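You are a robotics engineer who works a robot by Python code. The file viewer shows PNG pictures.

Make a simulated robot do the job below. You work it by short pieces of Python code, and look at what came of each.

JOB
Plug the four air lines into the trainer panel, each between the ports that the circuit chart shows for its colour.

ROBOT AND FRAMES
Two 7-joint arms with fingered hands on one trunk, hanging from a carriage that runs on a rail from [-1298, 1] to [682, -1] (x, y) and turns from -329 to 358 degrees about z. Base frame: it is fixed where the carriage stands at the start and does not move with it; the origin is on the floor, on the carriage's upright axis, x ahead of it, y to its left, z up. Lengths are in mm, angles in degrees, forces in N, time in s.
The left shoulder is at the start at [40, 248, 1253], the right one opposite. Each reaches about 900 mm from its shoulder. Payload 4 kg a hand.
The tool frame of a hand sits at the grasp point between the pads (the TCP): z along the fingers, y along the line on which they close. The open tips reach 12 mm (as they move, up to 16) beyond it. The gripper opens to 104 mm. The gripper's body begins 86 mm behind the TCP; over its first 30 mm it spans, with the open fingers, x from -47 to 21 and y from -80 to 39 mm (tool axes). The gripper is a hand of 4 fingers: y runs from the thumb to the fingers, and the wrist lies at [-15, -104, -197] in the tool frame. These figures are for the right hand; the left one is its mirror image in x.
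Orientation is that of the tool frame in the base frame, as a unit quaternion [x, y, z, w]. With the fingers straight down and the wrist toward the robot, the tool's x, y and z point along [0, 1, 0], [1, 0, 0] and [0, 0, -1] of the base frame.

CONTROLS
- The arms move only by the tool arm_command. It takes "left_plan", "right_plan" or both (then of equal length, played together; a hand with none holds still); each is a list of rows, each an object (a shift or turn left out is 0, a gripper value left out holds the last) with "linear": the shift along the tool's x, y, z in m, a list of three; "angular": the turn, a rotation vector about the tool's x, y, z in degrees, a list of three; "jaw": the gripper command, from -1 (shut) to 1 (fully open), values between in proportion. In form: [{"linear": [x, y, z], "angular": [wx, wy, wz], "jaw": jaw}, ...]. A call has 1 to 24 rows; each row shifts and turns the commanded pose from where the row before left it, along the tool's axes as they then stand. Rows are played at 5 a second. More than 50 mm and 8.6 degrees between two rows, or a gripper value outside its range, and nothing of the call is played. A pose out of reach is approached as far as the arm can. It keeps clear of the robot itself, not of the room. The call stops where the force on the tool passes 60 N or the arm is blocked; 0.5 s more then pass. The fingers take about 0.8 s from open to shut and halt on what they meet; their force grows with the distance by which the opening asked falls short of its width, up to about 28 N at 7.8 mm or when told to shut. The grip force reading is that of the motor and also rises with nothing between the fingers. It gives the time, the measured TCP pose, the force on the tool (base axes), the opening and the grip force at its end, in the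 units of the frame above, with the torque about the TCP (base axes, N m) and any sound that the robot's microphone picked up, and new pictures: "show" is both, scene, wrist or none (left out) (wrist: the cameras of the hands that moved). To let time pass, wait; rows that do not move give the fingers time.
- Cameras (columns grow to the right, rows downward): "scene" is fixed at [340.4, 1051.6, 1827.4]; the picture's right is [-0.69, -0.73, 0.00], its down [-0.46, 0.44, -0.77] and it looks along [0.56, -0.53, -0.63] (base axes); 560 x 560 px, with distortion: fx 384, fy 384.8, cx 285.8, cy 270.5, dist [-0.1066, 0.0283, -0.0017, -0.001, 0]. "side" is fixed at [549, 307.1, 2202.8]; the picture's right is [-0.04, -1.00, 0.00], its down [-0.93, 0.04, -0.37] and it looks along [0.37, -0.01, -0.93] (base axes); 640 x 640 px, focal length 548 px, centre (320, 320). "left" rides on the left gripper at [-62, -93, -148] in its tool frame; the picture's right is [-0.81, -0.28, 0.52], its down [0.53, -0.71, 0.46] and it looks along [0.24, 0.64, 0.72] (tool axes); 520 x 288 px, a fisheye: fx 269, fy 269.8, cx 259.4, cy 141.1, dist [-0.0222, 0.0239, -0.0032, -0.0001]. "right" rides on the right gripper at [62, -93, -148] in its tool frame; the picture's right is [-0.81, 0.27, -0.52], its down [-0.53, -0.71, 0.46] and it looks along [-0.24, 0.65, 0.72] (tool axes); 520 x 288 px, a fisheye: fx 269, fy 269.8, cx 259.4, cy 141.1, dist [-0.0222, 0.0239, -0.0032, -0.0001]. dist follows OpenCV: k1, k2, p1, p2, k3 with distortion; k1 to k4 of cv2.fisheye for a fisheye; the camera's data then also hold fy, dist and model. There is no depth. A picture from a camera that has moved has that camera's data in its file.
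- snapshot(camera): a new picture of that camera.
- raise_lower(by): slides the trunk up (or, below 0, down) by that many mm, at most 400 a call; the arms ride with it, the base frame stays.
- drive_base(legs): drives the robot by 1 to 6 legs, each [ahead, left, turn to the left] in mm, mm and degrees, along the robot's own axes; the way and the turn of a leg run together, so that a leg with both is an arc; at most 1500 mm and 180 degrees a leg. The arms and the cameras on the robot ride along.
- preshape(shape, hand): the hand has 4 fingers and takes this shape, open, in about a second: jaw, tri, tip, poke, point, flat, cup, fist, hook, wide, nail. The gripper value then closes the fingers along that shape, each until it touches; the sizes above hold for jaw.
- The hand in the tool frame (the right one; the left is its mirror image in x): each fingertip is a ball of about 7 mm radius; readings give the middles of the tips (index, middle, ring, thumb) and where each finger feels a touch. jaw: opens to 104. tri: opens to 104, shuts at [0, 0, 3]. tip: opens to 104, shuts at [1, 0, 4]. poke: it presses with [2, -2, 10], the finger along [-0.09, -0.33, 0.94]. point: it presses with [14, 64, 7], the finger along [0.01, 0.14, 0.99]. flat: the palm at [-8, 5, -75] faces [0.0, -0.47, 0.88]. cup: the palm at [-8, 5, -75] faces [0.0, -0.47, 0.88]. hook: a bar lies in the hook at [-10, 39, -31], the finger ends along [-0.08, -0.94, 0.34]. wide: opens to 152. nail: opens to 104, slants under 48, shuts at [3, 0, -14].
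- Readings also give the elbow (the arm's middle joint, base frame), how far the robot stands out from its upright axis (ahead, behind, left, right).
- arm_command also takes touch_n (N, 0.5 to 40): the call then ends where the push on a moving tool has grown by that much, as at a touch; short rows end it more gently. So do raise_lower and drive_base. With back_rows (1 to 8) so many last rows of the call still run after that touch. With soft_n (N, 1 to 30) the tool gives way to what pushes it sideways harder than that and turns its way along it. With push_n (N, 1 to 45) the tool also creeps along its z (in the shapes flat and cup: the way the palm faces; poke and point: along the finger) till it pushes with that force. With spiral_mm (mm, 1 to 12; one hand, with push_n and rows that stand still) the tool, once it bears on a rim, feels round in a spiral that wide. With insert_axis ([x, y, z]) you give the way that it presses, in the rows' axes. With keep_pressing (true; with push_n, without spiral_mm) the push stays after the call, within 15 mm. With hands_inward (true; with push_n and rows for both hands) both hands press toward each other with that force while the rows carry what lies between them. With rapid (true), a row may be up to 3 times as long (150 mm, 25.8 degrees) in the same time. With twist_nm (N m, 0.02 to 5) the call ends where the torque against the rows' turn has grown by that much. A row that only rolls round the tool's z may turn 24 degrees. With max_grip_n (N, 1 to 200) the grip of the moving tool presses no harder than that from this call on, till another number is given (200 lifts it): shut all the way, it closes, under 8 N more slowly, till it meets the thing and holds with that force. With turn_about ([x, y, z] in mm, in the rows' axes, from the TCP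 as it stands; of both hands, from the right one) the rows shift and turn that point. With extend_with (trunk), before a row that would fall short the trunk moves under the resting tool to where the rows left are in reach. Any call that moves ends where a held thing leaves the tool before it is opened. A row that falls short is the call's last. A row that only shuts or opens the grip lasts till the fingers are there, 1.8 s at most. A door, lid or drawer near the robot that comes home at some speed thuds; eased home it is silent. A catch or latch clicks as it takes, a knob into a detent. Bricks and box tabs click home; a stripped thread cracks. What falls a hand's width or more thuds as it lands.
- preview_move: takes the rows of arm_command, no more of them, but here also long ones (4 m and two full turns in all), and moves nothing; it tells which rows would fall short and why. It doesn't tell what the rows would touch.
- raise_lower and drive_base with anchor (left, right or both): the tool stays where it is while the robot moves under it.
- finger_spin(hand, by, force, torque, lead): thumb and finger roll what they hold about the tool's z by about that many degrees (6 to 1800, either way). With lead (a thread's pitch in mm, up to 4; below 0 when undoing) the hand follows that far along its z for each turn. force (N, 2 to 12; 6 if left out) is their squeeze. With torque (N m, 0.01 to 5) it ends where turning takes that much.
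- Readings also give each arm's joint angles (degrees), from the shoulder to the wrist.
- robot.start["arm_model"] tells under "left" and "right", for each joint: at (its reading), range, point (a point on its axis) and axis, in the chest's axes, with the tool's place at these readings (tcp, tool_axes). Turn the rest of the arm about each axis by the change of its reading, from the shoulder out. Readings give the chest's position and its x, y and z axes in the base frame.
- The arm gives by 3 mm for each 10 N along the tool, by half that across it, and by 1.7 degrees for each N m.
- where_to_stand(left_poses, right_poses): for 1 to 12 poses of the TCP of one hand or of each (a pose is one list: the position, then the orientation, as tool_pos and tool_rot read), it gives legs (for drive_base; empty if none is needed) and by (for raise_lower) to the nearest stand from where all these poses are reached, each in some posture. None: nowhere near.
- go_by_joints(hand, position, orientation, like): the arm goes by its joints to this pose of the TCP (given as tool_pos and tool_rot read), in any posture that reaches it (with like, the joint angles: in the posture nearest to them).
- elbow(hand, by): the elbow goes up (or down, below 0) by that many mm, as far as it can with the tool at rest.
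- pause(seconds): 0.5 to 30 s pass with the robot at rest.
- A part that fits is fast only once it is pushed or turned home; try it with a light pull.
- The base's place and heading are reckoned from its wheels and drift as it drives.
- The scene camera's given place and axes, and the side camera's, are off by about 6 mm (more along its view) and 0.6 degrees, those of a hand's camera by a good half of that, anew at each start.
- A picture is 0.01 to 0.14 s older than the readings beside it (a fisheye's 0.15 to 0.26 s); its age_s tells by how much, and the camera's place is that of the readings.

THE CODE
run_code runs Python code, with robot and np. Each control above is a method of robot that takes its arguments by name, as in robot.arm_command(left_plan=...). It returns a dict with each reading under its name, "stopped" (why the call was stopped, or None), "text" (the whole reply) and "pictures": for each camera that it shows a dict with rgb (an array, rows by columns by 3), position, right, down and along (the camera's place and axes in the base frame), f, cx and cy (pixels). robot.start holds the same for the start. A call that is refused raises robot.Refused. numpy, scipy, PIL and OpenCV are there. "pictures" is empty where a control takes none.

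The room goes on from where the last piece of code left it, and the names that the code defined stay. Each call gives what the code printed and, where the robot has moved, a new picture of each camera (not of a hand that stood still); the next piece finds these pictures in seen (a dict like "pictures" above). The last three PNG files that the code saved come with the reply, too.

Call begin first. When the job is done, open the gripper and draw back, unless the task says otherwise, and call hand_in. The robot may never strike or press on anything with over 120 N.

Request:
begin()

```text
The code runs in /workdir/runs/start0.
time_s: 0.0
left_tool_pos: [407.6, 407.3, 968.6]
left_tool_rot: [0.707, 0.707, 0.0, 0.001]
left_force: [-0.1, -0.4, 0.1]
left_wrist_torque: [0.03, 0.02, -0.02]
left_opening: 103.6
left_grasp_force: 0.0
left_shape: jaw
left_fingertips: [[-7.1, 58.1, 3.1], [10.2, 58.6, 3.9], [28.6, 60.1, -0.7], [0.0, -59.9, 2.3]]
left_joint angles: [-19.5, 39.7, 26.3, 133.0, 43.8, -81.8, 10.8]
left_elbow: [-14.6, 465.2, 1015.8]
right_tool_pos: [544.0, -63.6, 1023.3]
right_tool_rot: [0.707, 0.707, 0.0, 0.0]
right_force: [0.2, 0.2, -0.7]
right_wrist_torque: [0.03, 0.0, 0.02]
right_opening: 103.9
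right_grasp_force: 0.2
right_shape: jaw
right_fingertips: [[6.7, 57.5, 3.5], [-11.3, 58.7, 4.3], [-27.7, 58.5, -0.2], [-0.4, -59.0, 2.4]]
right_joint angles: [88.2, 35.5, -93.2, 110.8, -129.4, 78.5, -99.6]
right_elbow: [320.9, -412.4, 1241.4]
trunk travel left (down, up): [-375.0, 388.0]
robot x, y, heading: [-0.3, -2.6, -0.2]
stands out: [620.0, 94.0, 541.0, 476.0]
chest position: [-0.1, 0.6, 1253.7]
chest axes: [[1.0, 0.0, 0.0], [0.0, 1.0, 0.0], [0.0, 0.0, 1.0]]
at 0 s; pictures: scene, right, left, side
```

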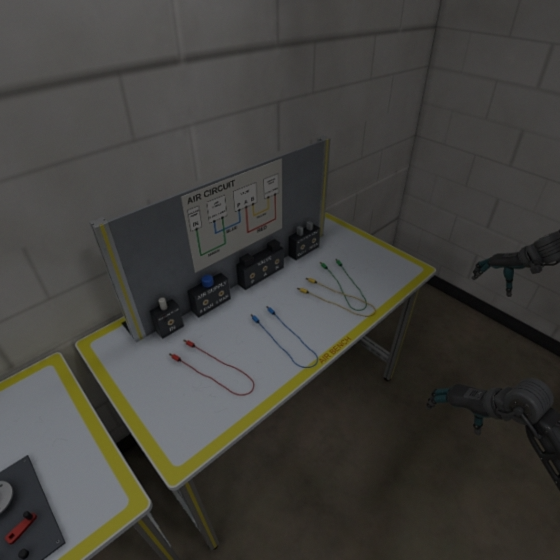

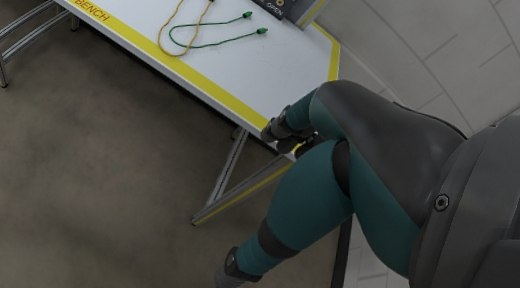

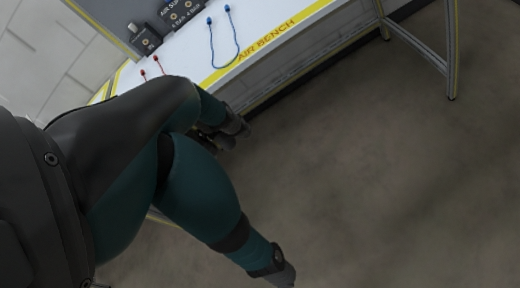

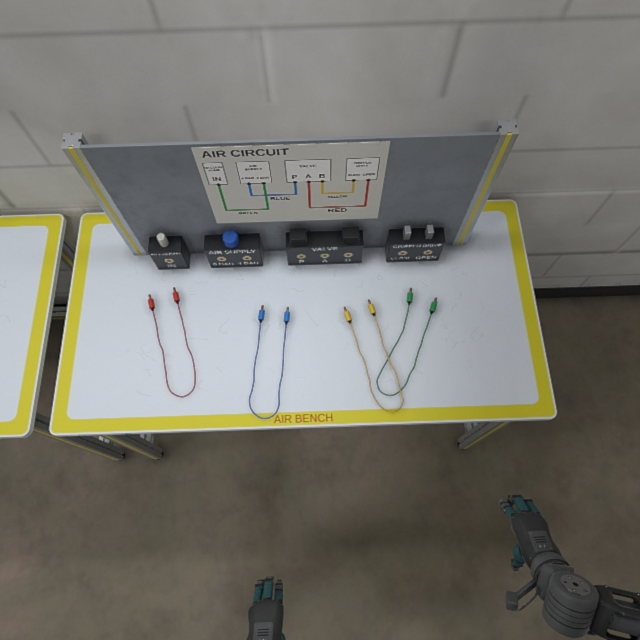

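```python
from PIL import Image
import cv2, json
print(robot.start.keys())
for k,v in robot.start['pictures'].items():
    print(k,{a:(b if a!='rgb' else b.shape) for a,b in v.items()})
print(robot.start['arm_model'])
P=robot.start['pictures']
def crop(img,x0,y0,x1,y1,s,name):
    im=Image.fromarray(np.asarray(img)[y0:y1,x0:x1].astype(np.uint8)).resize((int((x1-x0)*s),int((y1-y0)*s)),Image.BICUBIC); im.save(name)
crop(P['side']['rgb'],130,130,470,290,4,'a.png')
crop(P['scene']['rgb'],140,140,350,350,5,'b.png')
crop(P['side']['rgb'],130,270,470,440,4,'c.png')
```

```text
dict_keys(['stopped', 'text', 'time_s', 'left_tool_pos', 'left_tool_rot', 'left_force', 'left_wrist_torque', 'left_opening', 'left_grasp_force', 'left_shape', 'left_fingertips', 'left_joint angles', 'left_elbow', 'right_tool_pos', 'right_tool_rot', 'right_force', 'right_wrist_torque', 'right_opening', 'right_grasp_force', 'right_shape', 'right_fingertips', 'right_joint angles', 'right_elbow', 'trunk travel left (down, up)', 'robot x, y, heading', 'stands out', 'chest position', 'chest axes', 'pictures', 'arm_model'])
scene {'position': array([ 340.4, 1051.6, 1827.4]), 'right': array([-0.6863, -0.7274,  0.    ]), 'down': array([-0.4613,  0.4352, -0.7731]), 'along': array([ 0.5624, -0.5306, -0.6342]), 'f': 384.0, 'cx': 285.8, 'cy': 270.5, 'fy': 384.8, 'dist': array([-0.1066,  0.0283, -0.0017, -0.001 ,  0.    ]), 'model': 'radial', 'age_s': 0.074, 'rgb': (560, 560, 3)}
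right {'position': array([ 450.7,   -3.3, 1170.5]), 'right': array([ 0.2751, -0.8115,  0.5157]), 'down': array([-0.7121, -0.5324, -0.4578]), 'along': array([ 0.6459, -0.2412, -0.7242]), 'f': 269.0, 'cx': 259.4, 'cy': 141.1, 'fy': 269.8, 'dist': array([-0.0222,  0.0239, -0.0032, -0.0001]), 'model': 'fisheye', 'age_s': 0.247, 'rgb': (288, 520, 3)}
left {'position': array([ 313.2,  345.3, 1116.9]), 'right': array([-0.2756, -0.8115, -0.5153]), 'down': array([-0.7127,  0.5322, -0.457 ]), 'along': array([ 0.6451,  0.2413, -0.725 ]), 'f': 269.0, 'cx': 259.4, 'cy': 141.1, 'fy': 269.8, 'dist': array([-0.0222,  0.0239, -0.0032, -0.0001]), 'model': 'fisheye', 'age_s': 0.229, 'rgb': (288, 520, 3)}
side {'position': array([ 549. ,  307.1, 2202.8]), 'right': array([-0.0407, -0.9992,  0.    ]), 'down': array([-0.9292,  0.0379, -0.3677]), 'along': array([ 0.3674, -0.015 , -0.9299]), 'f': 548.0, 'cx': 320.0, 'cy': 320.0, 'age_s': 0.053, 'rgb': (640, 640, 3)}
{'left': {'at': [-19.47, 39.71, 26.29, 133.0, 43.85, -81.81, 10.85], 'range': [[-66.0, 170.0], [-23.0, 147.0], [-147.0, 147.0], [2.0, 144.0], [-164.0, 164.0], [-115.0, 115.0], [-172.0, 172.0]], 'point': [[40.0, 176.5, 0.0], [40.0, 248.3, 0.0], [15.0, 310.5, -70.6], [-14.3, 466.1, -236.3], [96.6, 466.6, -200.3], [302.7, 422.0, -87.6], [335.8, 422.0, -131.6]], 'axis': [[0.0, -1.0, 0.0], [0.9428, 0.0, -0.3333], [0.2564, -0.6389, 0.7253], [0.2267, -0.6897, -0.6877], [-0.8621, 0.1865, -0.4713], [-0.1505, -0.9821, -0.1133], [-0.6019, 0.0001, 0.7986]], 'slides': [False, False, False, False, False, False, False], 'tcp': [407.1, 407.0, -284.9], 'tool_axes': [[0.0002, 1.0, 0.0001], [1.0, -0.0002, 0.0001], [0.0001, 0.0001, -1.0]]}, 'right': {'at': [88.22, 35.49, -93.18, 110.84, -129.37, 78.53, -99.59], 'range': [[-66.0, 170.0], [-23.0, 147.0],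 [-147.0, 147.0], [2.0, 144.0], [-164.0, 164.0], [-115.0, 115.0], [-172.0, 172.0]], 'point': [[40.0, -176.5, 0.0], [40.0, -248.3, 0.0], [119.2, -304.8, -2.4], [321.8, -411.6, -10.5], [379.7, -310.7, -18.7], [439.5, -79.7, -32.9], [472.7, -79.7, -76.8]], 'axis': [[0.0, -1.0, 0.0], [-0.0311, 0.0, -0.9995], [0.8139, -0.5805, -0.0253], [0.0632, 0.0451, 0.997], [0.2503, 0.9663, -0.0596], [-0.7869, 0.1672, -0.5939], [0.6025, 0.0006, -0.7981]], 'slides': [False, False, False, False, False, False, False], 'tcp': [544.1, -64.6, -230.1], 'tool_axes': [[0.0002, 1.0, 0.0008], [1.0, -0.0002, 0.0009], [0.0009, 0.0008, -1.0]]}}
at 0 s; pictures: a.png, b.png, c.png
```

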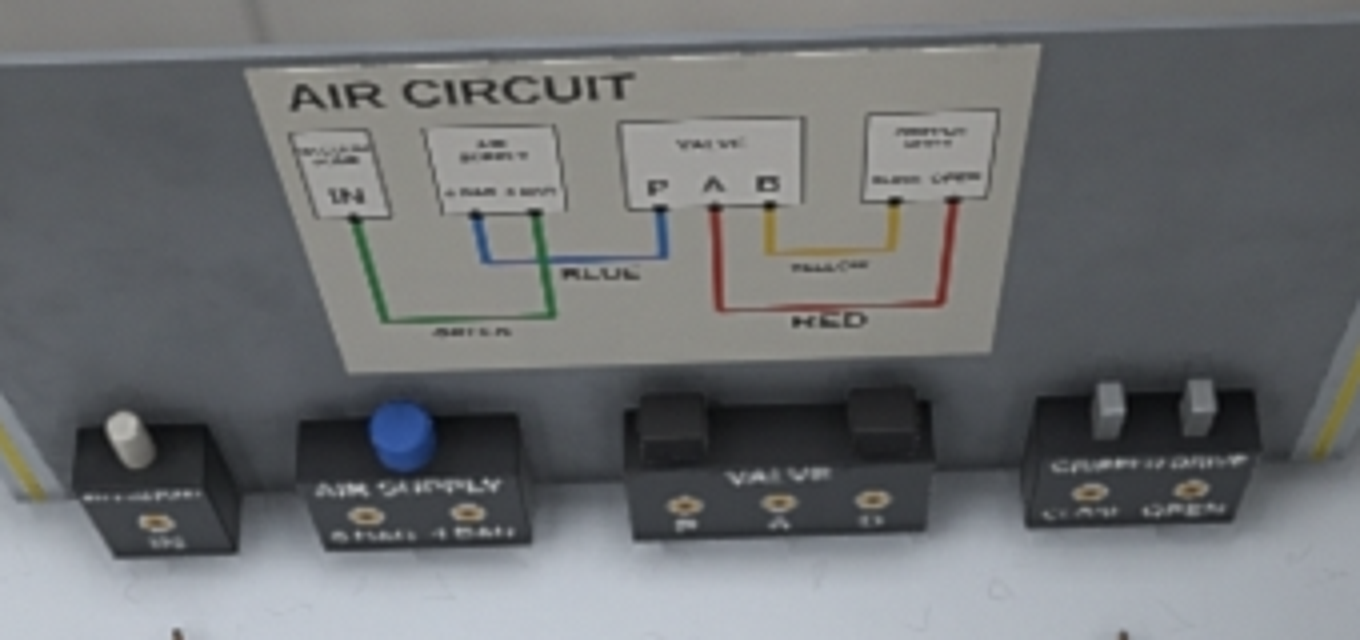

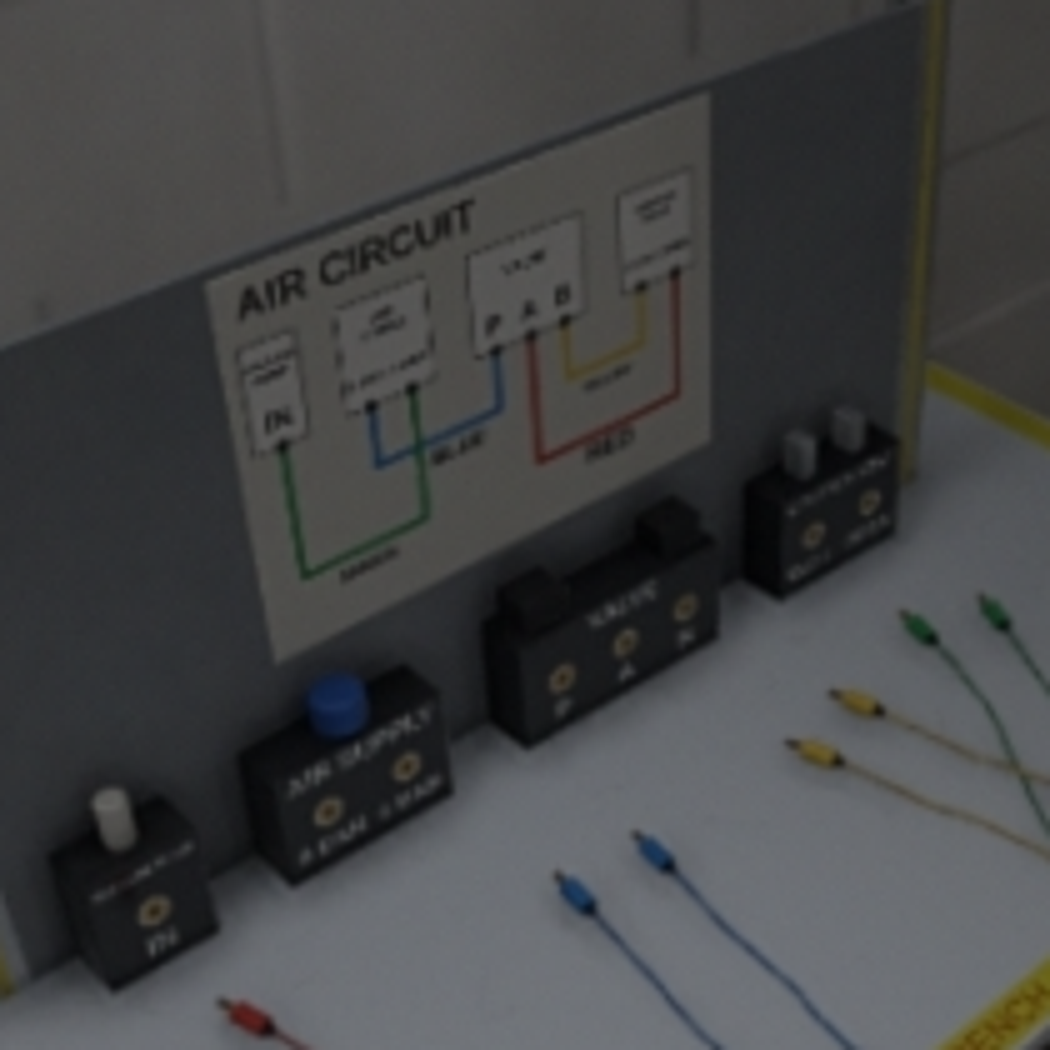

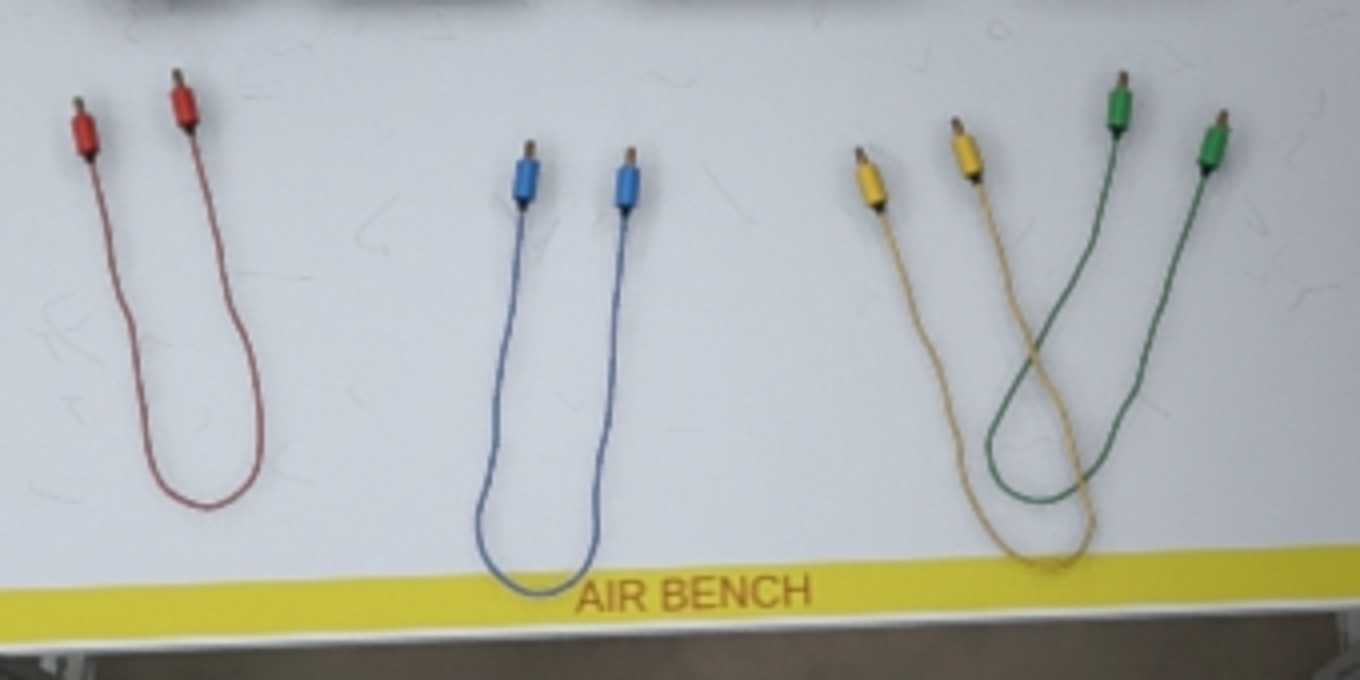

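```python
from scipy.spatial.transform import Rotation as Rot
def ray(c,u,v):
    fx=c['f']; fy=c.get('fy',fx)
    K=np.array([[fx,0,c['cx']],[0,fy,c['cy']],[0,0,1.]])
    p=np.array([[[u,v]]],float)
    if c.get('model')=='fisheye':
        n=cv2.fisheye.undistortPoints(p,K,np.array(c['dist'],float))[0,0]
    elif 'dist' in c:
        n=cv2.undistortPoints(p,K,np.array(c['dist'],float))[0,0]
    else: n=np.array([(u-c['cx'])/fx,(v-c['cy'])/fy])
    d=np.array(c['right'])*n[0]+np.array(c['down'])*n[1]+np.array(c['along'])
    return np.array(c['position'],float),d/np.linalg.norm(d)
def proj(c,X):
    X=np.atleast_2d(np.array(X,float))-np.array(c['position'])
    q=np.stack([X@np.array(c['right']),X@np.array(c['down']),X@np.array(c['along'])],1)
    fx=c['f']; fy=c.get('fy',fx)
    if c.get('model')=='fisheye':
        r=np.hypot(q[:,0],q[:,1]); th=np.arctan2(r,q[:,2]); k=c['dist']
        td=th*(1+k[0]*th**2+k[1]*th**4+k[2]*th**6+k[3]*th**8)
        s=td/np.maximum(r,1e-9)
        return np.stack([fx*q[:,0]*s+c['cx'],fy*q[:,1]*s+c['cy']],1).squeeze()
    K=np.array([[fx,0,c['cx']],[0,fy,c['cy']],[0,0,1.]])
    return cv2.projectPoints(q,np.zeros(3),np.zeros(3),K,np.array(c.get('dist',np.zeros(5)),float))[0].squeeze()
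def tri(rays):
    A=np.zeros((3,3));b=np.zeros(3)
    for o,d in rays:
        M=np.eye(3)-np.outer(d,d);A+=M;b+=M@o
    X=np.linalg.solve(A,b)
    return X,[round(float(np.linalg.norm(np.cross(X-o,d))),1) for o,d in rays]
def onz(c,u,v,z):
    o,d=ray(c,u,v); return o+d*(z-o[2])/d[2]
np.set_printoptions(precision=1,suppress=True)
sa=lambda x,y:(130+x/4-0.5,130+y/4-0.5)
sb=lambda x,y:(140+x/5-0.5,140+y/5-0.5)
sc=lambda x,y:(130+x/4-0.5,270+y/4-0.5)
pa={'IN':(156,522),'6':(366,515),'4':(468,512),'P':(684,505),'A':(779,502),'B':(873,499),'CL':(1089,492),'OP':(1192,489)}
pb={'IN':(154,910),'6':(329,811),'4':(406,767),'P':(562,678),'A':(625,641),'B':(685,607),'CL':(813,534),'OP':(869,502)}
for k in pa:
    print(k,*tri([ray(P['side'],*sa(*pa[k])),ray(P['scene'],*sb(*pb[k]))]))
pc={'r2':(184,105),'b1':(526,180),'b2':(628,186),'y1':(871,185),'y2':(967,156),'g1':(1120,107),'g2':(1214,146)}
pb2={'r2':(248,1017),'b1':(577,893),'b2':(655,851),'y1':(817,752),'y2':(859,702),'g1':(920,628),'g2':(995,613)}
for k in pc:
    print(k,*tri([ray(P['side'],*sc(*pc[k])),ray(P['scene'],*sb(*pb2[k]))]))
for nm,a,b in [('FL',(50,435),(171,489)),('FR',(556,419),(437,272)),('BL',(81,213),(75,344)),('topL',(73,135),(99,222)),('topR',(508,123),(326,141))]:
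    print(nm,*tri([ray(P['side'],*a),ray(P['scene'],*b)]))
```

```text
IN [1298.7  708.8  823.8] [5.1, 5.1]
6 [1296.6  559.5  825.7] [4.5, 4.5]
4 [1297.1  487.6  824.7] [4.9, 4.9]
P [1294.8  334.2  827.2] [4.6, 4.6]
A [1294.1  267.   828.6] [4.9, 4.9]
B [1293.7  200.3  828.6] [4.9, 4.9]
CL [1293.4   46.8  828.6] [5.2, 5.2]
OP [1293.8  -26.5  827.6] [5.6, 5.6]
r2 [1209.5  696.   774.3] [5.1, 5.1]
b1 [1139.1  451.   780. ] [4.8, 4.8]
b2 [1131.6  379.6  780.7] [5.0, 5.0]
y1 [1125.6  209.4  780.5] [5.1, 5.1]
y2 [1144.5  140.6  781.3] [5.1, 5.1]
g1 [1178.1   28.7  779.6] [4.7, 4.7]
g2 [1145.2  -34.1  781. ] [5.1, 5.1]
FL [ 828.7 1006.3  756.3] [3.6, 3.6]
FR [ 816.9 -329.   755.2] [3.6, 3.6]
BL [1509.1 1007.8  754. ] [3.4, 3.4]
topL [1379.   809.  1249.3] [2.1, 2.1]
topR [1367.8 -140.8 1243.9] [6.5, 6.5]
at 0 s; pictures: none, as the robot has not moved
```

```python
import time
from scipy.optimize import least_squares
AM=robot.start['arm_model']
def fk(h,q,allp=False):
    m=AM[h]; R=np.eye(3); t=np.zeros(3); pts=[]
    for i in range(7):
        a=np.array(m['axis'][i]); a=a/np.linalg.norm(a); p=np.array(m['point'][i])
        pts.append(R@p+t)
        Ri=Rot.from_rotvec(a*np.radians(q[i]-m['at'][i])).as_matrix()
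        t=R@(p-Ri@p)+t; R=R@Ri
    pos=R@np.array(m['tcp'])+t; Rt=R@np.array(m['tool_axes']).T
    return (pos,Rt,np.array(pts)) if allp else (pos,Rt)
def Rz(d): return Rot.from_euler('z',d,degrees=True).as_matrix()
def Ry(d): return Rot.from_euler('y',d,degrees=True).as_matrix()
def Rx(d): return Rot.from_euler('x',d,degrees=True).as_matrix()
def ik(h,p,R,stand,q0=None,n=1,seed=0):
    bx,hd,cz=stand
    C=Rz(hd); pc=C.T@(np.array(p)-np.array([bx,0,cz])); Rc=C.T@R
    rg=np.array(AM[h]['range']); mid=rg.mean(1); half=(rg[:,1]-rg[:,0])/2
    def f(q):
        a,B=fk(h,q)
        return np.r_[a-pc,Rot.from_matrix(B@Rc.T).as_rotvec()*300,1.5*((q-mid)/half)**3]
    rs=np.random.RandomState(seed); out=[]
    for i in range(n):
        s=np.array(q0,float) if (q0 is not None and i==0) else mid+half*rs.uniform(-.7,.7,7)
        r=least_squares(f,np.clip(s,rg[:,0]+1,rg[:,1]-1),bounds=(rg[:,0],rg[:,1]),max_nfev=60)
        e=np.linalg.norm(r.fun[:6]); mg=np.min(np.minimum(r.x-rg[:,0],rg[:,1]-r.x))
        out.append((r.cost,e,mg,r.x))
    out.sort(key=lambda z:z[0]); return out
# left hand, index side to the panel; yaw = plug heading, tilt = wrist leaning back
def RL(yaw=0,tilt=0):
    R0=np.array([[-1,0,0],[0,1,0],[0,0,-1.]]).T
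    return Rz(yaw)@Ry(-tilt)@R0
print(RL(0,20))
T={'IN':([1275,709,826],RL(0,10)),'P':([1275,334,826],RL(0,10)),'OP':([1275,-26,826],RL(0,10)),'r1':([1190,765,776],RL(10,10)),'g2':([1145,-34,776],RL(-18,10))}
for stand in [(660,0,1150),(660,-20,1150),(660,-40,1150),(660,-20,1253)]:
    print(stand)
    for k,(p,R) in T.items():
        o=ik('left',p,R,stand,q0=[60,40,0,70,0,0,0],n=3)[0]
        print('  ',k,round(o[1],1),round(o[2]),o[3])
```

```text
[[-0.9  0.   0.3]
 [ 0.   1.   0. ]
 [-0.3  0.  -0.9]]
(660, 0, 1150)
   IN 0.0 39 [ 58.3  16.4  50.   44.6 -54.8 -63.5  51.1]
   P 0.0 12 [  31.8   -3.1    0.4   84.3  -41.3 -102.7   80.1]
   OP 0.0 7 [  77.8  -16.1  -94.9   36.4   55.1 -104.7  145.6]
   r1 0.0 43 [ 48.9  19.7  53.8  49.6 -51.4 -63.1  55. ]
   g2 0.0 8 [  76.    -0.2 -103.6   82.5   55.7 -106.7  161. ]
(660, -20, 1150)
   IN 0.0 49 [ 50.5  26.   76.4  65.5 -53.8 -63.1  32.2]
   P 0.0 16 [ 22.4  -4.6  28.9 104.5 -50.6 -99.4  66.4]
   OP 0.0 3 [  91.5   17.2 -114.2   73.    80.9 -101.7  168.9]
   r1 0.0 51 [ 35.3  30.1  79.2  65.  -45.  -64.2  40.9]
   g2 0.0 0 [   8.5  -15.4  -23.1  101.1  -53.9 -115.    97.5]
(660, -40, 1150)
   IN 0.0 45 [ 18.1  42.   96.   68.5 -32.9 -70.5  31.4]
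   P 0.0 16 [ 25.9  -7.1  62.7 117.6 -54.4 -89.6  50.8]
   OP 0.0 0 [  26.7  -16.6   16.7   96.7  -67.4 -115.    93.8]
   r1 0.0 44 [-10.7  38.4  97.3  63.7 -14.5 -70.6  50.2]
   g2 0.0 0 [  -2.   -14.5   -5.3  118.4  -58.8 -114.6   93.7]
(660, -20, 1253)
   IN 0.0 51 [ 30.4  30.7  64.4  53.  -35.8 -59.7  50.4]
   P 0.0 22 [ 12.5   1.7  23.3  95.1 -39.8 -93.4  82.5]
   OP 0.0 4 [  34.    -9.7  -16.2   61.7  -35.3 -111.3  123. ]
   r1 0.0 46 [ 16.5  35.3  64.7  48.4 -27.5 -57.8  62.3]
   g2 0.0 8 [   7.2   -8.9  -25.9   89.1  -43.3 -106.7  112.4]
at 0 s; pictures: none, as the robot has not moved
```

```python
S=robot.start
def upd(r):
    global S
    S=r; return r
for sh in ['tri','tip','nail']:
    r=upd(robot.preshape(shape=sh,hand='left'))
    print(sh,r['left_opening'],r['left_fingertips'])
    for j in [-0.3,-0.67]:
        r=upd(robot.arm_command(left_plan=[{'jaw':j}],show='wrist'))
        print('  ',j,r['left_opening'],r['left_fingertips'])
    time.sleep(0.3)
    c=robot.snapshot(camera='left')['pictures']['left']
    Image.fromarray(c['rgb']).resize((1040,576),Image.BICUBIC).save(sh+'.png')
print(r['text'])
```

```text
tri 102.4 [[-7.9, 58.7, 3.0], [8.9, 59.6, 3.7], [25.4, -8.3, -51.1], [0.0, -59.9, 2.3]]
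   -0.3 34.2 [[-8.6, 23.4, 3.7], [9.1, 24.6, 4.4], [24.1, -7.1, -55.9], [-0.6, -24.4, 3.7]]
   -0.67 15.7 [[-7.1, 10.6, 2.0], [9.6, 8.6, 0.4], [24.9, -6.1, -58.0], [-0.9, -3.7, -1.2]]
tip 102.5 [[0.4, 57.9, 3.1], [8.4, -3.9, -43.2], [24.8, -6.8, -55.6], [0.0, -58.0, 2.0]]
   -0.3 33.4 [[0.1, 25.5, 4.1], [9.3, -4.1, -46.9], [24.8, -6.8, -55.6], [-0.6, -25.2, 2.5]]
   -0.67 13.2 [[-1.4, 10.3, 3.6], [8.4, -4.2, -49.3], [24.8, -7.2, -56.9], [0.0, -10.1, 0.9]]
nail 97.8 [[1.0, 56.9, 3.2], [8.7, -4.2, -46.8], [25.2, -7.5, -55.6], [0.2, -58.0, 1.5]]
   -0.3 35.5 [[-2.1, 25.9, -14.2], [8.7, -4.2, -46.8], [25.1, -7.5, -56.6], [-1.0, -24.9, -15.2]]
   -0.67 16.3 [[-2.8, 15.5, -14.1], [8.7, -4.2, -46.8], [25.1, -7.5, -56.6], [-2.1, -15.5, -14.8]]
time_s: 11.8
left_tool_pos: [407.7, 407.3, 968.6]
left_tool_rot: [0.707, 0.707, 0.0, 0.001]
left_force: [0.1, 0.2, 0.2]
left_mean force: [0.04, 0.04, -0.08]
left_wrist_torque: [-0.01, 0.02, -0.03]
left_opening: 16.3
left_grasp_force: 0.0
left_shape: nail
left_fingertips: [[-2.8, 15.5, -14.1], [8.7, -4.2, -46.8], [25.1, -7.5, -56.6], [-2.1, -15.5, -14.8]]
left_joint angles: [-19.5, 39.7, 26.3, 133.0, 43.8, -81.8, 10.8]
left_elbow: [-14.6, 465.2, 1015.8]
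right_tool_pos: [544.0, -63.6, 1023.3]
right_tool_rot: [0.707, 0.707, 0.0, 0.0]
right_force: [0.1, -0.2, 0.0]
right_mean force: [-0.02, 0.05, -0.13]
right_wrist_torque: [0.0, -0.02, -0.02]
right_opening: 103.9
right_grasp_force: 0.0
right_shape: jaw
right_fingertips: [[6.7, 57.5, 3.5], [-11.3, 58.7, 4.3], [-27.7, 58.5, -0.2], [-0.4, -59.0, 2.4]]
right_joint angles: [88.2, 35.5, -93.2, 110.8, -129.4, 78.5, -99.6]
right_elbow: [320.9, -412.4, 1241.4]
left joints allow a turn about the tool's z of: [210.0, -60.0]
trunk travel left (down, up): [-375.0, 388.0]
robot x, y, heading: [-0.3, -2.6, -0.2]
stands out: [620.0, 94.0, 542.0, 476.0]
chest position: [-0.1, 0.6, 1253.7]
chest axes: [[1.0, 0.0, 0.0], [0.0, 1.0, 0.0], [0.0, 0.0, 1.0]]
at 12 s; pictures: scene, left, side, tri.png, tip.png, nail.png
```

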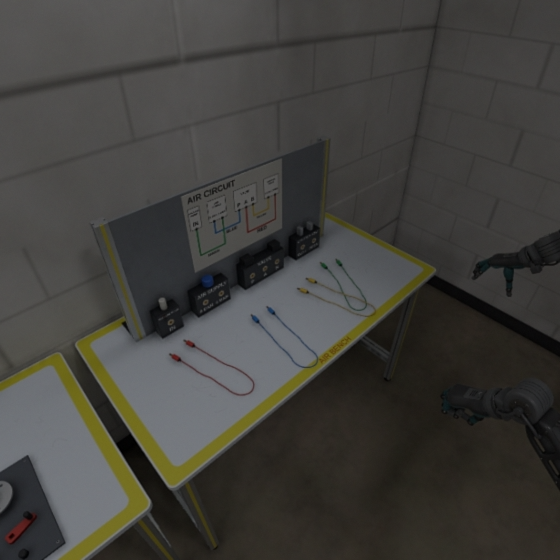

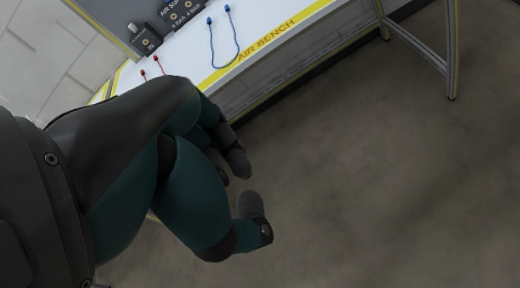

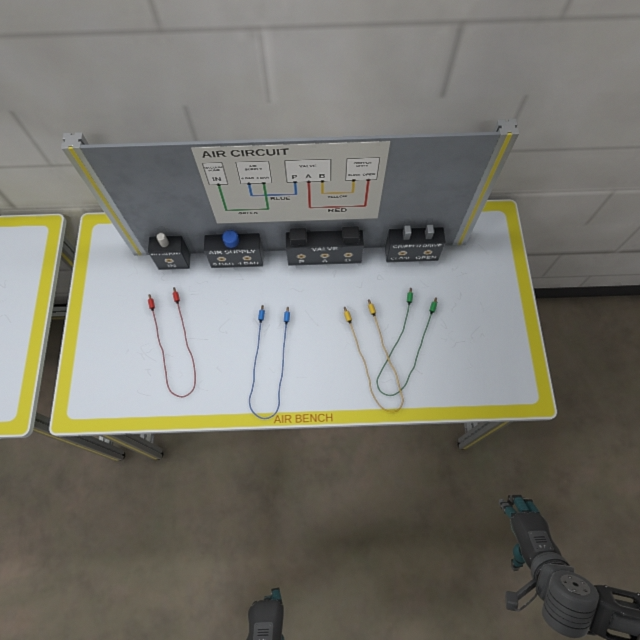

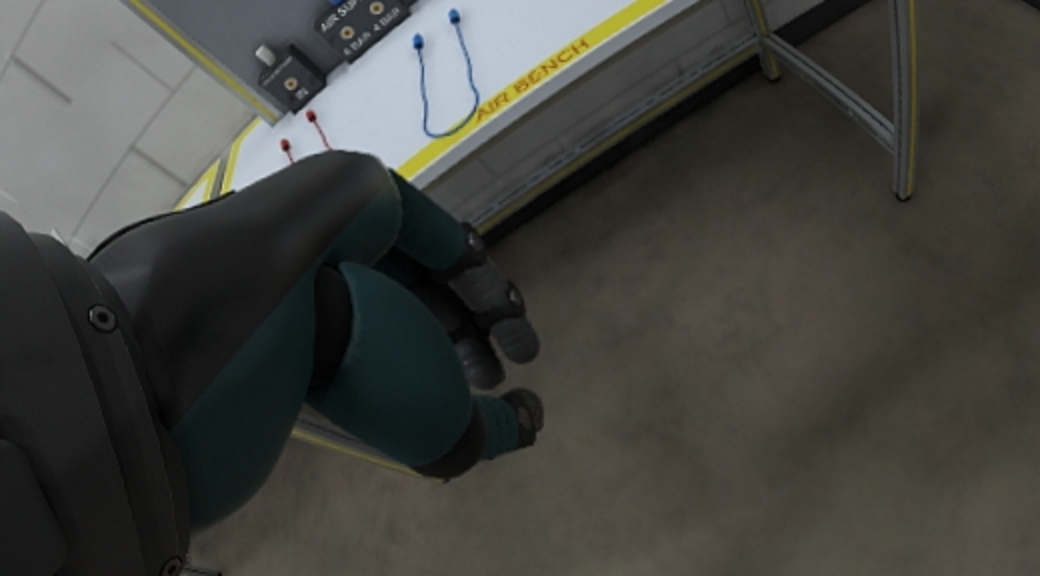

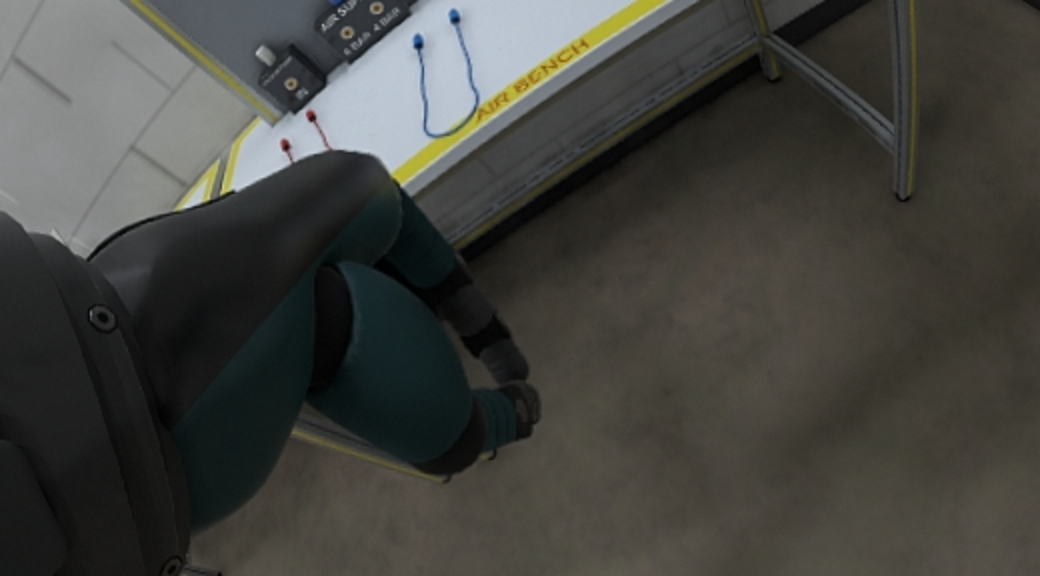

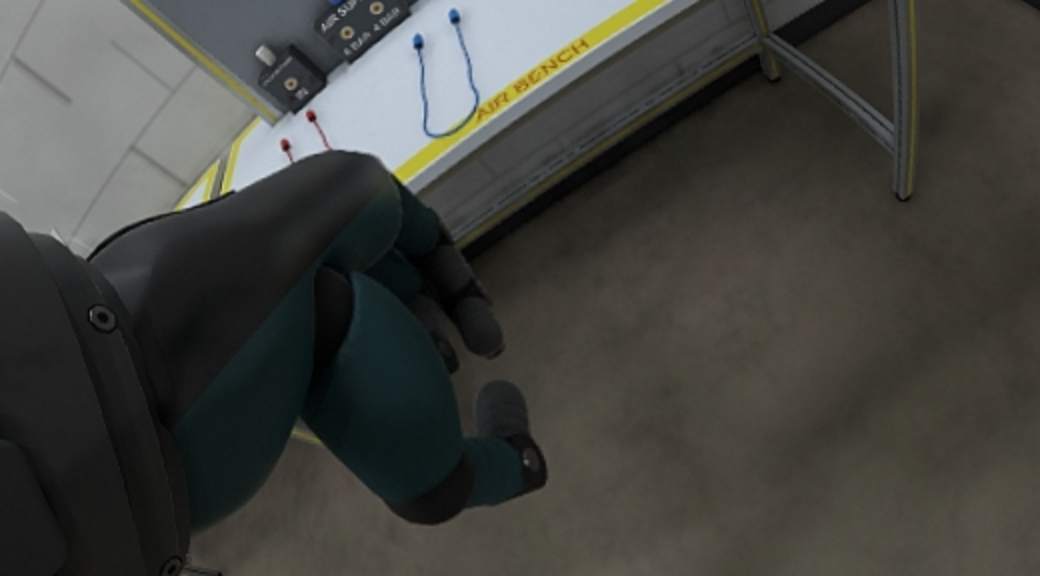

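```python
T={'IN':([1275,709,826],RL(0,10)),'4':([1275,488,826],RL(0,10)),'P':([1275,334,826],RL(0,10)),'B':([1275,200,826],RL(0,10)),'OP':([1275,-26,826],RL(0,10)),'r1':([1190,765,776],RL(10,10)),'b2':([1131,380,776],RL(-5,10)),'y1':([1125,209,776],RL(15,10)),'y2':([1144,140,776],RL(15,10)),'g2':([1145,-34,776],RL(-18,10))}
for stand in [(675,-30,1330),(675,-50,1330),(675,-50,1420),(675,-70,1400)]:
    print(stand)
    q=[20,20,40,70,-40,-70,60]
    for k,(p,R) in T.items():
        o=ik('left',p,R,stand,q0=[20,20,40,70,-40,-70,60],n=1)[0]
        print('  ',k,round(o[1],1),round(o[2]),o[3])
```

```text
(675, -30, 1330)
   IN 0.0 43 [  4.5  38.1  64.9  45.5 -15.6 -53.   62.3]
   4 0.0 34 [  0.3  11.3  50.   86.3 -25.4 -74.7  76.4]
   P 0.0 28 [ -1.3   5.3  30.9  95.  -31.8 -87.1  91.8]
   B 0.0 20 [  3.9  -0.1  16.7  92.8 -39.5 -95.2 102.4]
   OP 0.0 10 [  22.9   -7.    -4.4   67.   -40.5 -104.8  125.1]
   r1 0.0 28 [ -2.9  43.1  66.4  29.7 -13.5 -43.9  73.4]
   b2 0.0 28 [-31.5   4.8  27.8 109.2 -20.3 -76.6 101. ]
   y1 0.0 14 [ -15.7   -4.9   11.   104.4  -37.8 -100.7  123.6]
   y2 0.0 11 [  -7.8   -7.4    5.9   97.2  -41.6 -104.2  127.6]
   g2 0.0 15 [  -0.3   -4.8  -19.1   87.2  -41.1 -100.   121.8]
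(675, -50, 1330)
   IN 0.0 35 [-24.6  39.   91.5  37.2  -1.2 -46.7  59.1]
   4 0.0 30 [ -6.    7.2  82.   89.4 -21.2 -69.4  65.8]
   P 0.0 24 [-14.3   1.1  56.3 103.1 -23.9 -84.2  89.3]
   B 0.0 21 [ -9.5  -1.7  40.1 105.4 -33.4 -94.  100.3]
   OP 0.0 11 [   9.8   -7.9   21.7   88.8  -48.6 -103.6  115.6]
   r1 12.5 8 [-31.6  46.1  93.7  10.5  -0.1 -31.   67.6]
   b2 0.0 16 [-44.9  -6.9  46.  111.3 -12.  -68.9 103.9]
   y1 0.0 16 [-30.5  -6.6  27.4 113.6 -26.5 -99.4 129.5]
   y2 0.0 11 [ -20.9   -8.1   23.3  109.1  -33.2 -103.8  130.4]
   g2 0.0 15 [ -14.    -4.2   -0.6  102.3  -40.7 -100.1  122.3]
(675, -50, 1420)
   IN 27.3 8 [-21.   46.8  84.5  10.5  -5.6 -26.7  68.5]
   4 0.0 33 [ -9.4  10.   76.   72.4 -21.8 -57.6  78. ]
   P 0.0 27 [-15.5   4.3  50.7  87.  -23.7 -73.5 100.7]
   B 0.0 25 [-10.8   2.4  35.2  89.3 -30.1 -84.4 112.4]
   OP 0.0 20 [ 10.3  -3.1  18.9  71.7 -41.9 -94.4 127.9]
   r1 62.1 8 [-28.   40.9  78.9  10.4   0.  -24.   80.4]
   b2 0.0 20 [-39.   -3.1  41.8  92.9 -17.9 -58.9 111.8]
   y1 0.0 19 [-26.2  -4.   25.5  95.3 -26.  -88.4 137.5]
   y2 0.0 18 [-17.7  -4.8  21.9  90.8 -30.4 -92.9 139.7]
   g2 0.0 22 [-10.1  -0.9  -2.8  83.8 -36.4 -90.1 133.4]
(675, -70, 1400)
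   IN 59.1 8 [-45.1  34.2 103.1  10.4  13.5 -24.8  59. ]
   4 0.0 30 [-22.3   7.2  98.5  68.7 -10.3 -55.   73.2]
   P 0.0 18 [-12.3  -5.3  87.7  90.1 -22.8 -66.5  83.7]
   B 0.0 19 [-22.8  -4.2  58.2  97.9 -21.3 -82.8 109.6]
   OP 0.0 17 [ -1.1  -5.9  43.3  90.5 -40.6 -95.  119.9]
   r1 98.9 8 [-46.1  27.4 100.1  10.4  11.7 -22.2  70.7]
   b2 0.0 8 [-47.8 -15.1  57.1  92.1  -8.  -52.2 111.4]
   y1 0.0 13 [-40.5 -10.3  39.5 102.4 -13.9 -85.8 141.6]
   y2 0.0 14 [-32.   -9.   37.1 101.1 -18.8 -92.4 142.6]
   g2 0.0 20 [-25.5  -2.8  14.1  99.3 -30.6 -91.4 134.9]
at 12 s; pictures: none, as the robot has not moved
```

```python
print(onz(P['scene'],500,328,0),onz(P['scene'],555,362,0),onz(P['side'],600,295,0))
def pose(h,r=None):
    r=r or S
    return np.array(r[h+'_tool_pos'],float),Rot.from_quat(r[h+'_tool_rot']).as_matrix()
def brief(r,h='left'):
    p,R=pose(h,r)
    print(h,'t',r.get('time_s'),'stop',r['stopped'],'pos',p,'F',r[h+'_force'],'open',r[h+'_opening'],'gf',r[h+'_grasp_force'],'q',np.round(r[h+'_joint angles']).astype(int).tolist())
    for l in r['text'].split('\n'):
        k=l.split(':')[0]
        if not any(k==h2+s for h2 in('left','right') for s in('_tool_pos','_tool_rot','_force','_wrist_torque','_opening','_grasp_force','_shape','_fingertips','_joint angles','_elbow','_mean force')) and k not in('time_s','trunk travel left (down, up)','robot x, y, heading','stands out','chest position','chest axes') and 'joints allow' not in k: print('   |',l)
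r=upd(robot.preshape(shape='tri',hand='left'))
r=upd(robot.raise_lower(by=76)); brief(r)
r=upd(robot.drive_base(legs=[[668,0,0],[0,0,-30]])); print(r['text'])
```

```text
[  565.7 -1089.7     0. ] [  196.4 -1065.8     0. ] [1487.4 -964.9    0. ]
left t 14.4 stop None pos [ 407.1  407.  1043.3] F [0.0, -0.5, 0.1] open 97.4 gf 0.0 q [-20, 40, 26, 133, 44, -82, 11]
time_s: 19.9
left_tool_pos: [1223.6, 149.9, 1043.8]
left_tool_rot: [0.865, 0.502, 0.001, -0.001]
left_force: [0.3, 0.0, 0.4]
left_wrist_torque: [0.01, -0.01, 0.01]
left_opening: 97.4
left_grasp_force: 0.0
left_shape: tri
left_fingertips: [[-7.7, 56.7, 2.8], [8.8, 59.1, 3.5], [24.5, -6.6, -55.2], [0.3, -59.9, 0.7]]
left_joint angles: [-19.4, 39.8, 26.3, 133.0, 43.9, -81.8, 10.9]
left_elbow: [888.8, 410.3, 1092.7]
right_tool_pos: [1107.4, -326.1, 1098.4]
right_tool_rot: [0.865, 0.501, 0.001, 0.0]
right_force: [0.3, -0.4, -0.2]
right_wrist_torque: [0.01, -0.01, -0.01]
right_opening: 103.9
right_grasp_force: 0.1
right_shape: jaw
right_fingertips: [[6.7, 57.5, 3.5], [-11.3, 58.7, 4.3], [-27.7, 58.5, -0.2], [-0.4, -59.0, 2.4]]
right_joint angles: [88.2, 35.5, -93.2, 110.9, -129.4, 78.5, -99.6]
right_elbow: [744.6, -520.0, 1318.5]
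trunk travel left (down, up): [-451.0, 312.0]
robot x, y, heading: [667.7, 1.2, -29.9]
stands out: [620.0, 94.0, 542.0, 476.0]
chest position: [668.9, 0.2, 1328.5]
chest axes: [[0.8676, -0.4973, 0.0], [0.4973, 0.8676, 0.0001], [0.0, -0.0001, 1.0]]
at 20 s; pictures: scene, right, left, side
```

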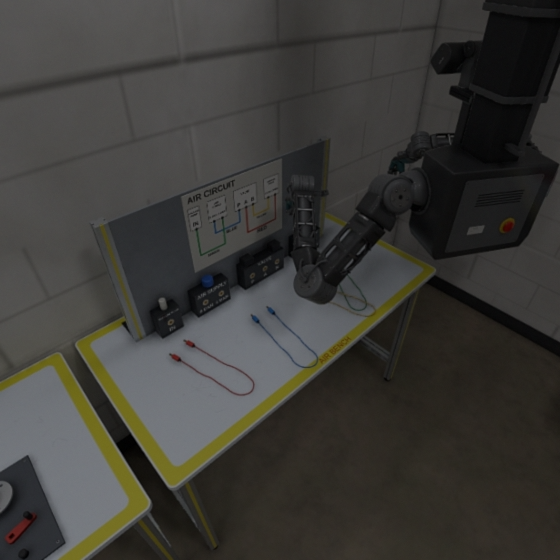

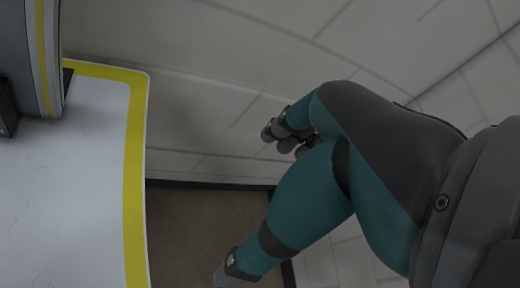

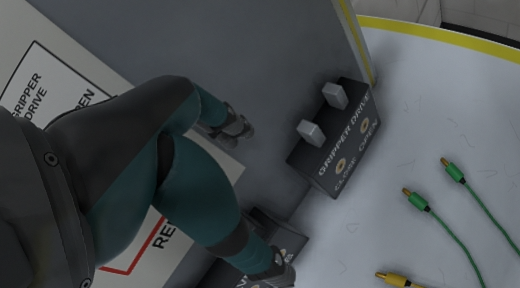

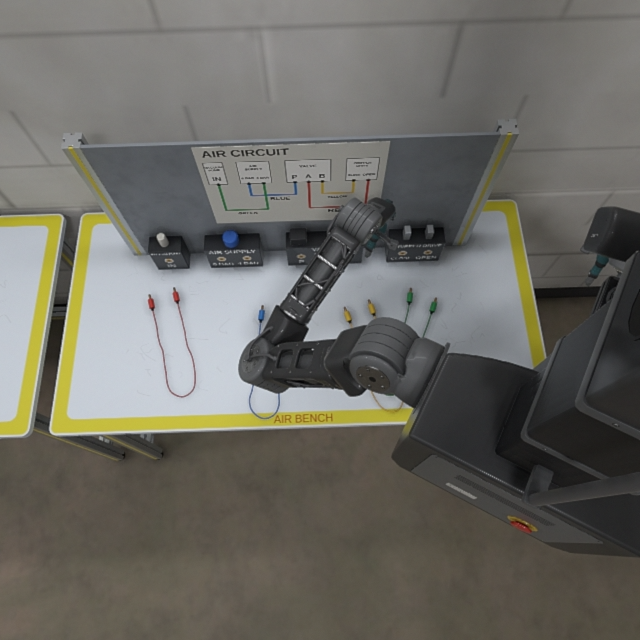

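```python
from scipy.spatial.transform import Slerp
def mkrows(p0,R0,p1,R1,step=35,ang=7,nmin=1):
    dR=Rot.from_matrix(R0.T@R1).as_rotvec(); a=np.degrees(np.linalg.norm(dR)); d=np.linalg.norm(p1-p0)
    n=int(max(nmin,np.ceil(d/step),np.ceil(a/ang)))
    rows=[];R=R0.copy(); dr=Rot.from_rotvec(dR/n).as_matrix()
    for i in range(n):
        rows.append({'linear':(R.T@(p1-p0)/n/1000).tolist(),'angular':np.degrees(dR/n).tolist()})
        R=R@dr
    return rows
def goto(p,R=None,h='left',jaw=None,step=35,ang=7,fix=True,tol=0.6,verbose=True,**kw):
    p=np.array(p,float)
    p0,R0=pose(h)
    if R is None: R=R0
    rows=mkrows(p0,R0,p,R,step,ang)
    if jaw is not None: rows[0]['jaw']=jaw
    for i in range(0,len(rows),24):
        r=upd(robot.arm_command(**{h+'_plan':rows[i:i+24]},**kw))
        if r['stopped']: brief(r,h); return r
    if fix:
        for it in range(2):
            p0,R0=pose(h); ea=np.degrees(Rot.from_matrix(R0.T@R).magnitude()); e=np.linalg.norm(p-p0)
            if (e>tol or ea>0.5) and e<15 and ea<5:
                r=upd(robot.arm_command(**{h+'_plan':mkrows(p0,R0,p,R,step,ang)},**kw))
            else: break
    if verbose:
        brief(r,h); p0,R0=pose(h); print('   err',p0-p,round(np.degrees(Rot.from_matrix(R0.T@R).magnitude()),2))
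    return r
SH={}
def snap(name=None,cam='left',save=0):
    time.sleep(0.35)
    r=robot.snapshot(camera=cam); c=r['pictures'][cam]
    c=dict(c); c['tool']=pose(cam) if cam in('left','right') else None
    if name: SH[name]=c
    if save: Image.fromarray(c['rgb']).resize((int(c['rgb'].shape[1]*save),int(c['rgb'].shape[0]*save)),Image.BICUBIC).save((name or 'snap')+'.png')
    return c
def Rdown(yaw): # fingers down, tool y toward heading yaw
    return Rz(yaw)@np.array([[0,1,0],[1,0,0],[0,0,-1.]]).T
def virt(c,target,f=700,W=900,H=600,up=(0,0,1)):
    o=np.array(c['position'],float); a=np.array(target,float)-o; a/=np.linalg.norm(a)
    rt=np.cross(a,up); rt/=np.linalg.norm(rt); dn=np.cross(a,rt)
    u,v=np.meshgrid(np.arange(W)-W/2,np.arange(H)-H/2)
    X=o+100*(a+u[...,None]/f*rt+v[...,None]/f*dn)
    uv=proj(c,X.reshape(-1,3)).reshape(H,W,2).astype(np.float32)
    return cv2.remap(c['rgb'],uv[...,0],uv[...,1],cv2.INTER_CUBIC)
SH['s0']=dict(seen['left']); SH['s0']['tool']=pose('left')
r=goto([1150,500,1040],Rdown(15)@Rx(-25))
print(pose('left')[1])
c=snap('ch1')
Image.fromarray(virt(c,[1368,400,1080],f=600)).save('a.png')
```

```text
left t 26.3 stop None pos [1149.9  500.8 1039.2] F [-0.1, -0.1, 0.7] open 97.4 gf 0.1 q [-43, 1, 72, 129, 49, -46, -7]
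   err [-0.1  0.8 -0.8] 0.28
[[-0.3  0.9  0.4]
 [ 1.   0.2  0.1]
 [ 0.   0.4 -0.9]]
at 27 s; pictures: scene, left, side, a.png
```

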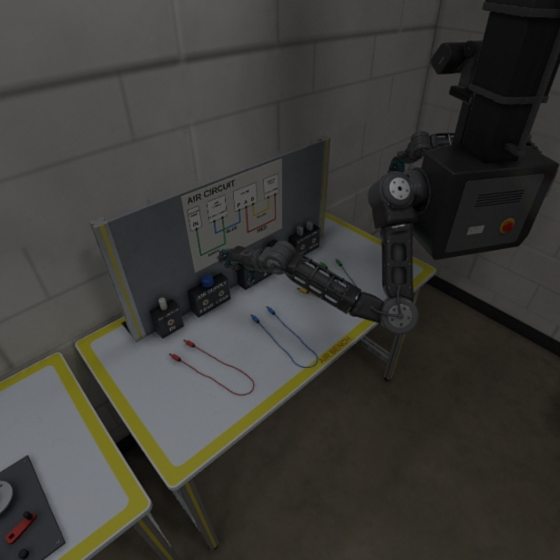

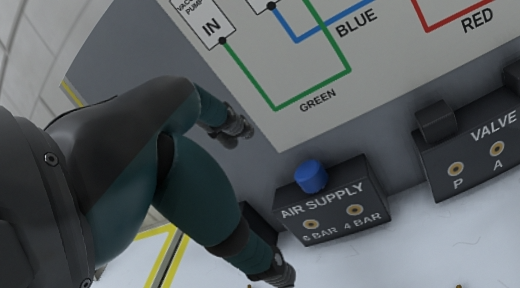

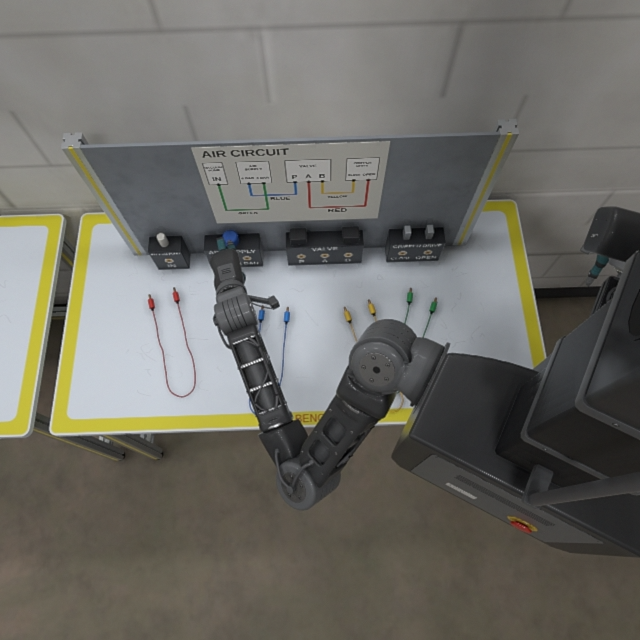

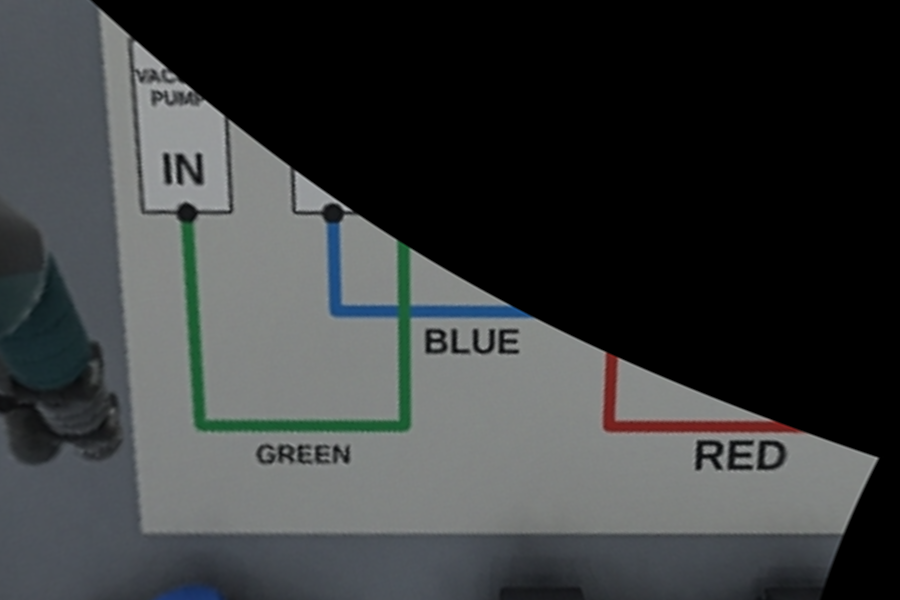

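```python
r=goto([1160,520,1150],Rdown(12)@Rx(-45))
c=snap('ch2')
Image.fromarray(virt(c,[1368,400,1090],f=620,W=1100,H=600)).save('a.png')
```

```text
left t 31.8 stop None pos [1160.4  520.  1152.1] F [0.3, -0.5, 0.5] open 97.4 gf 0.0 q [-46, 2, 80, 131, 70, -32, -18]
   err [0.4 0.  2.1] 0.48
at 33 s; pictures: scene, left, side, a.png
```

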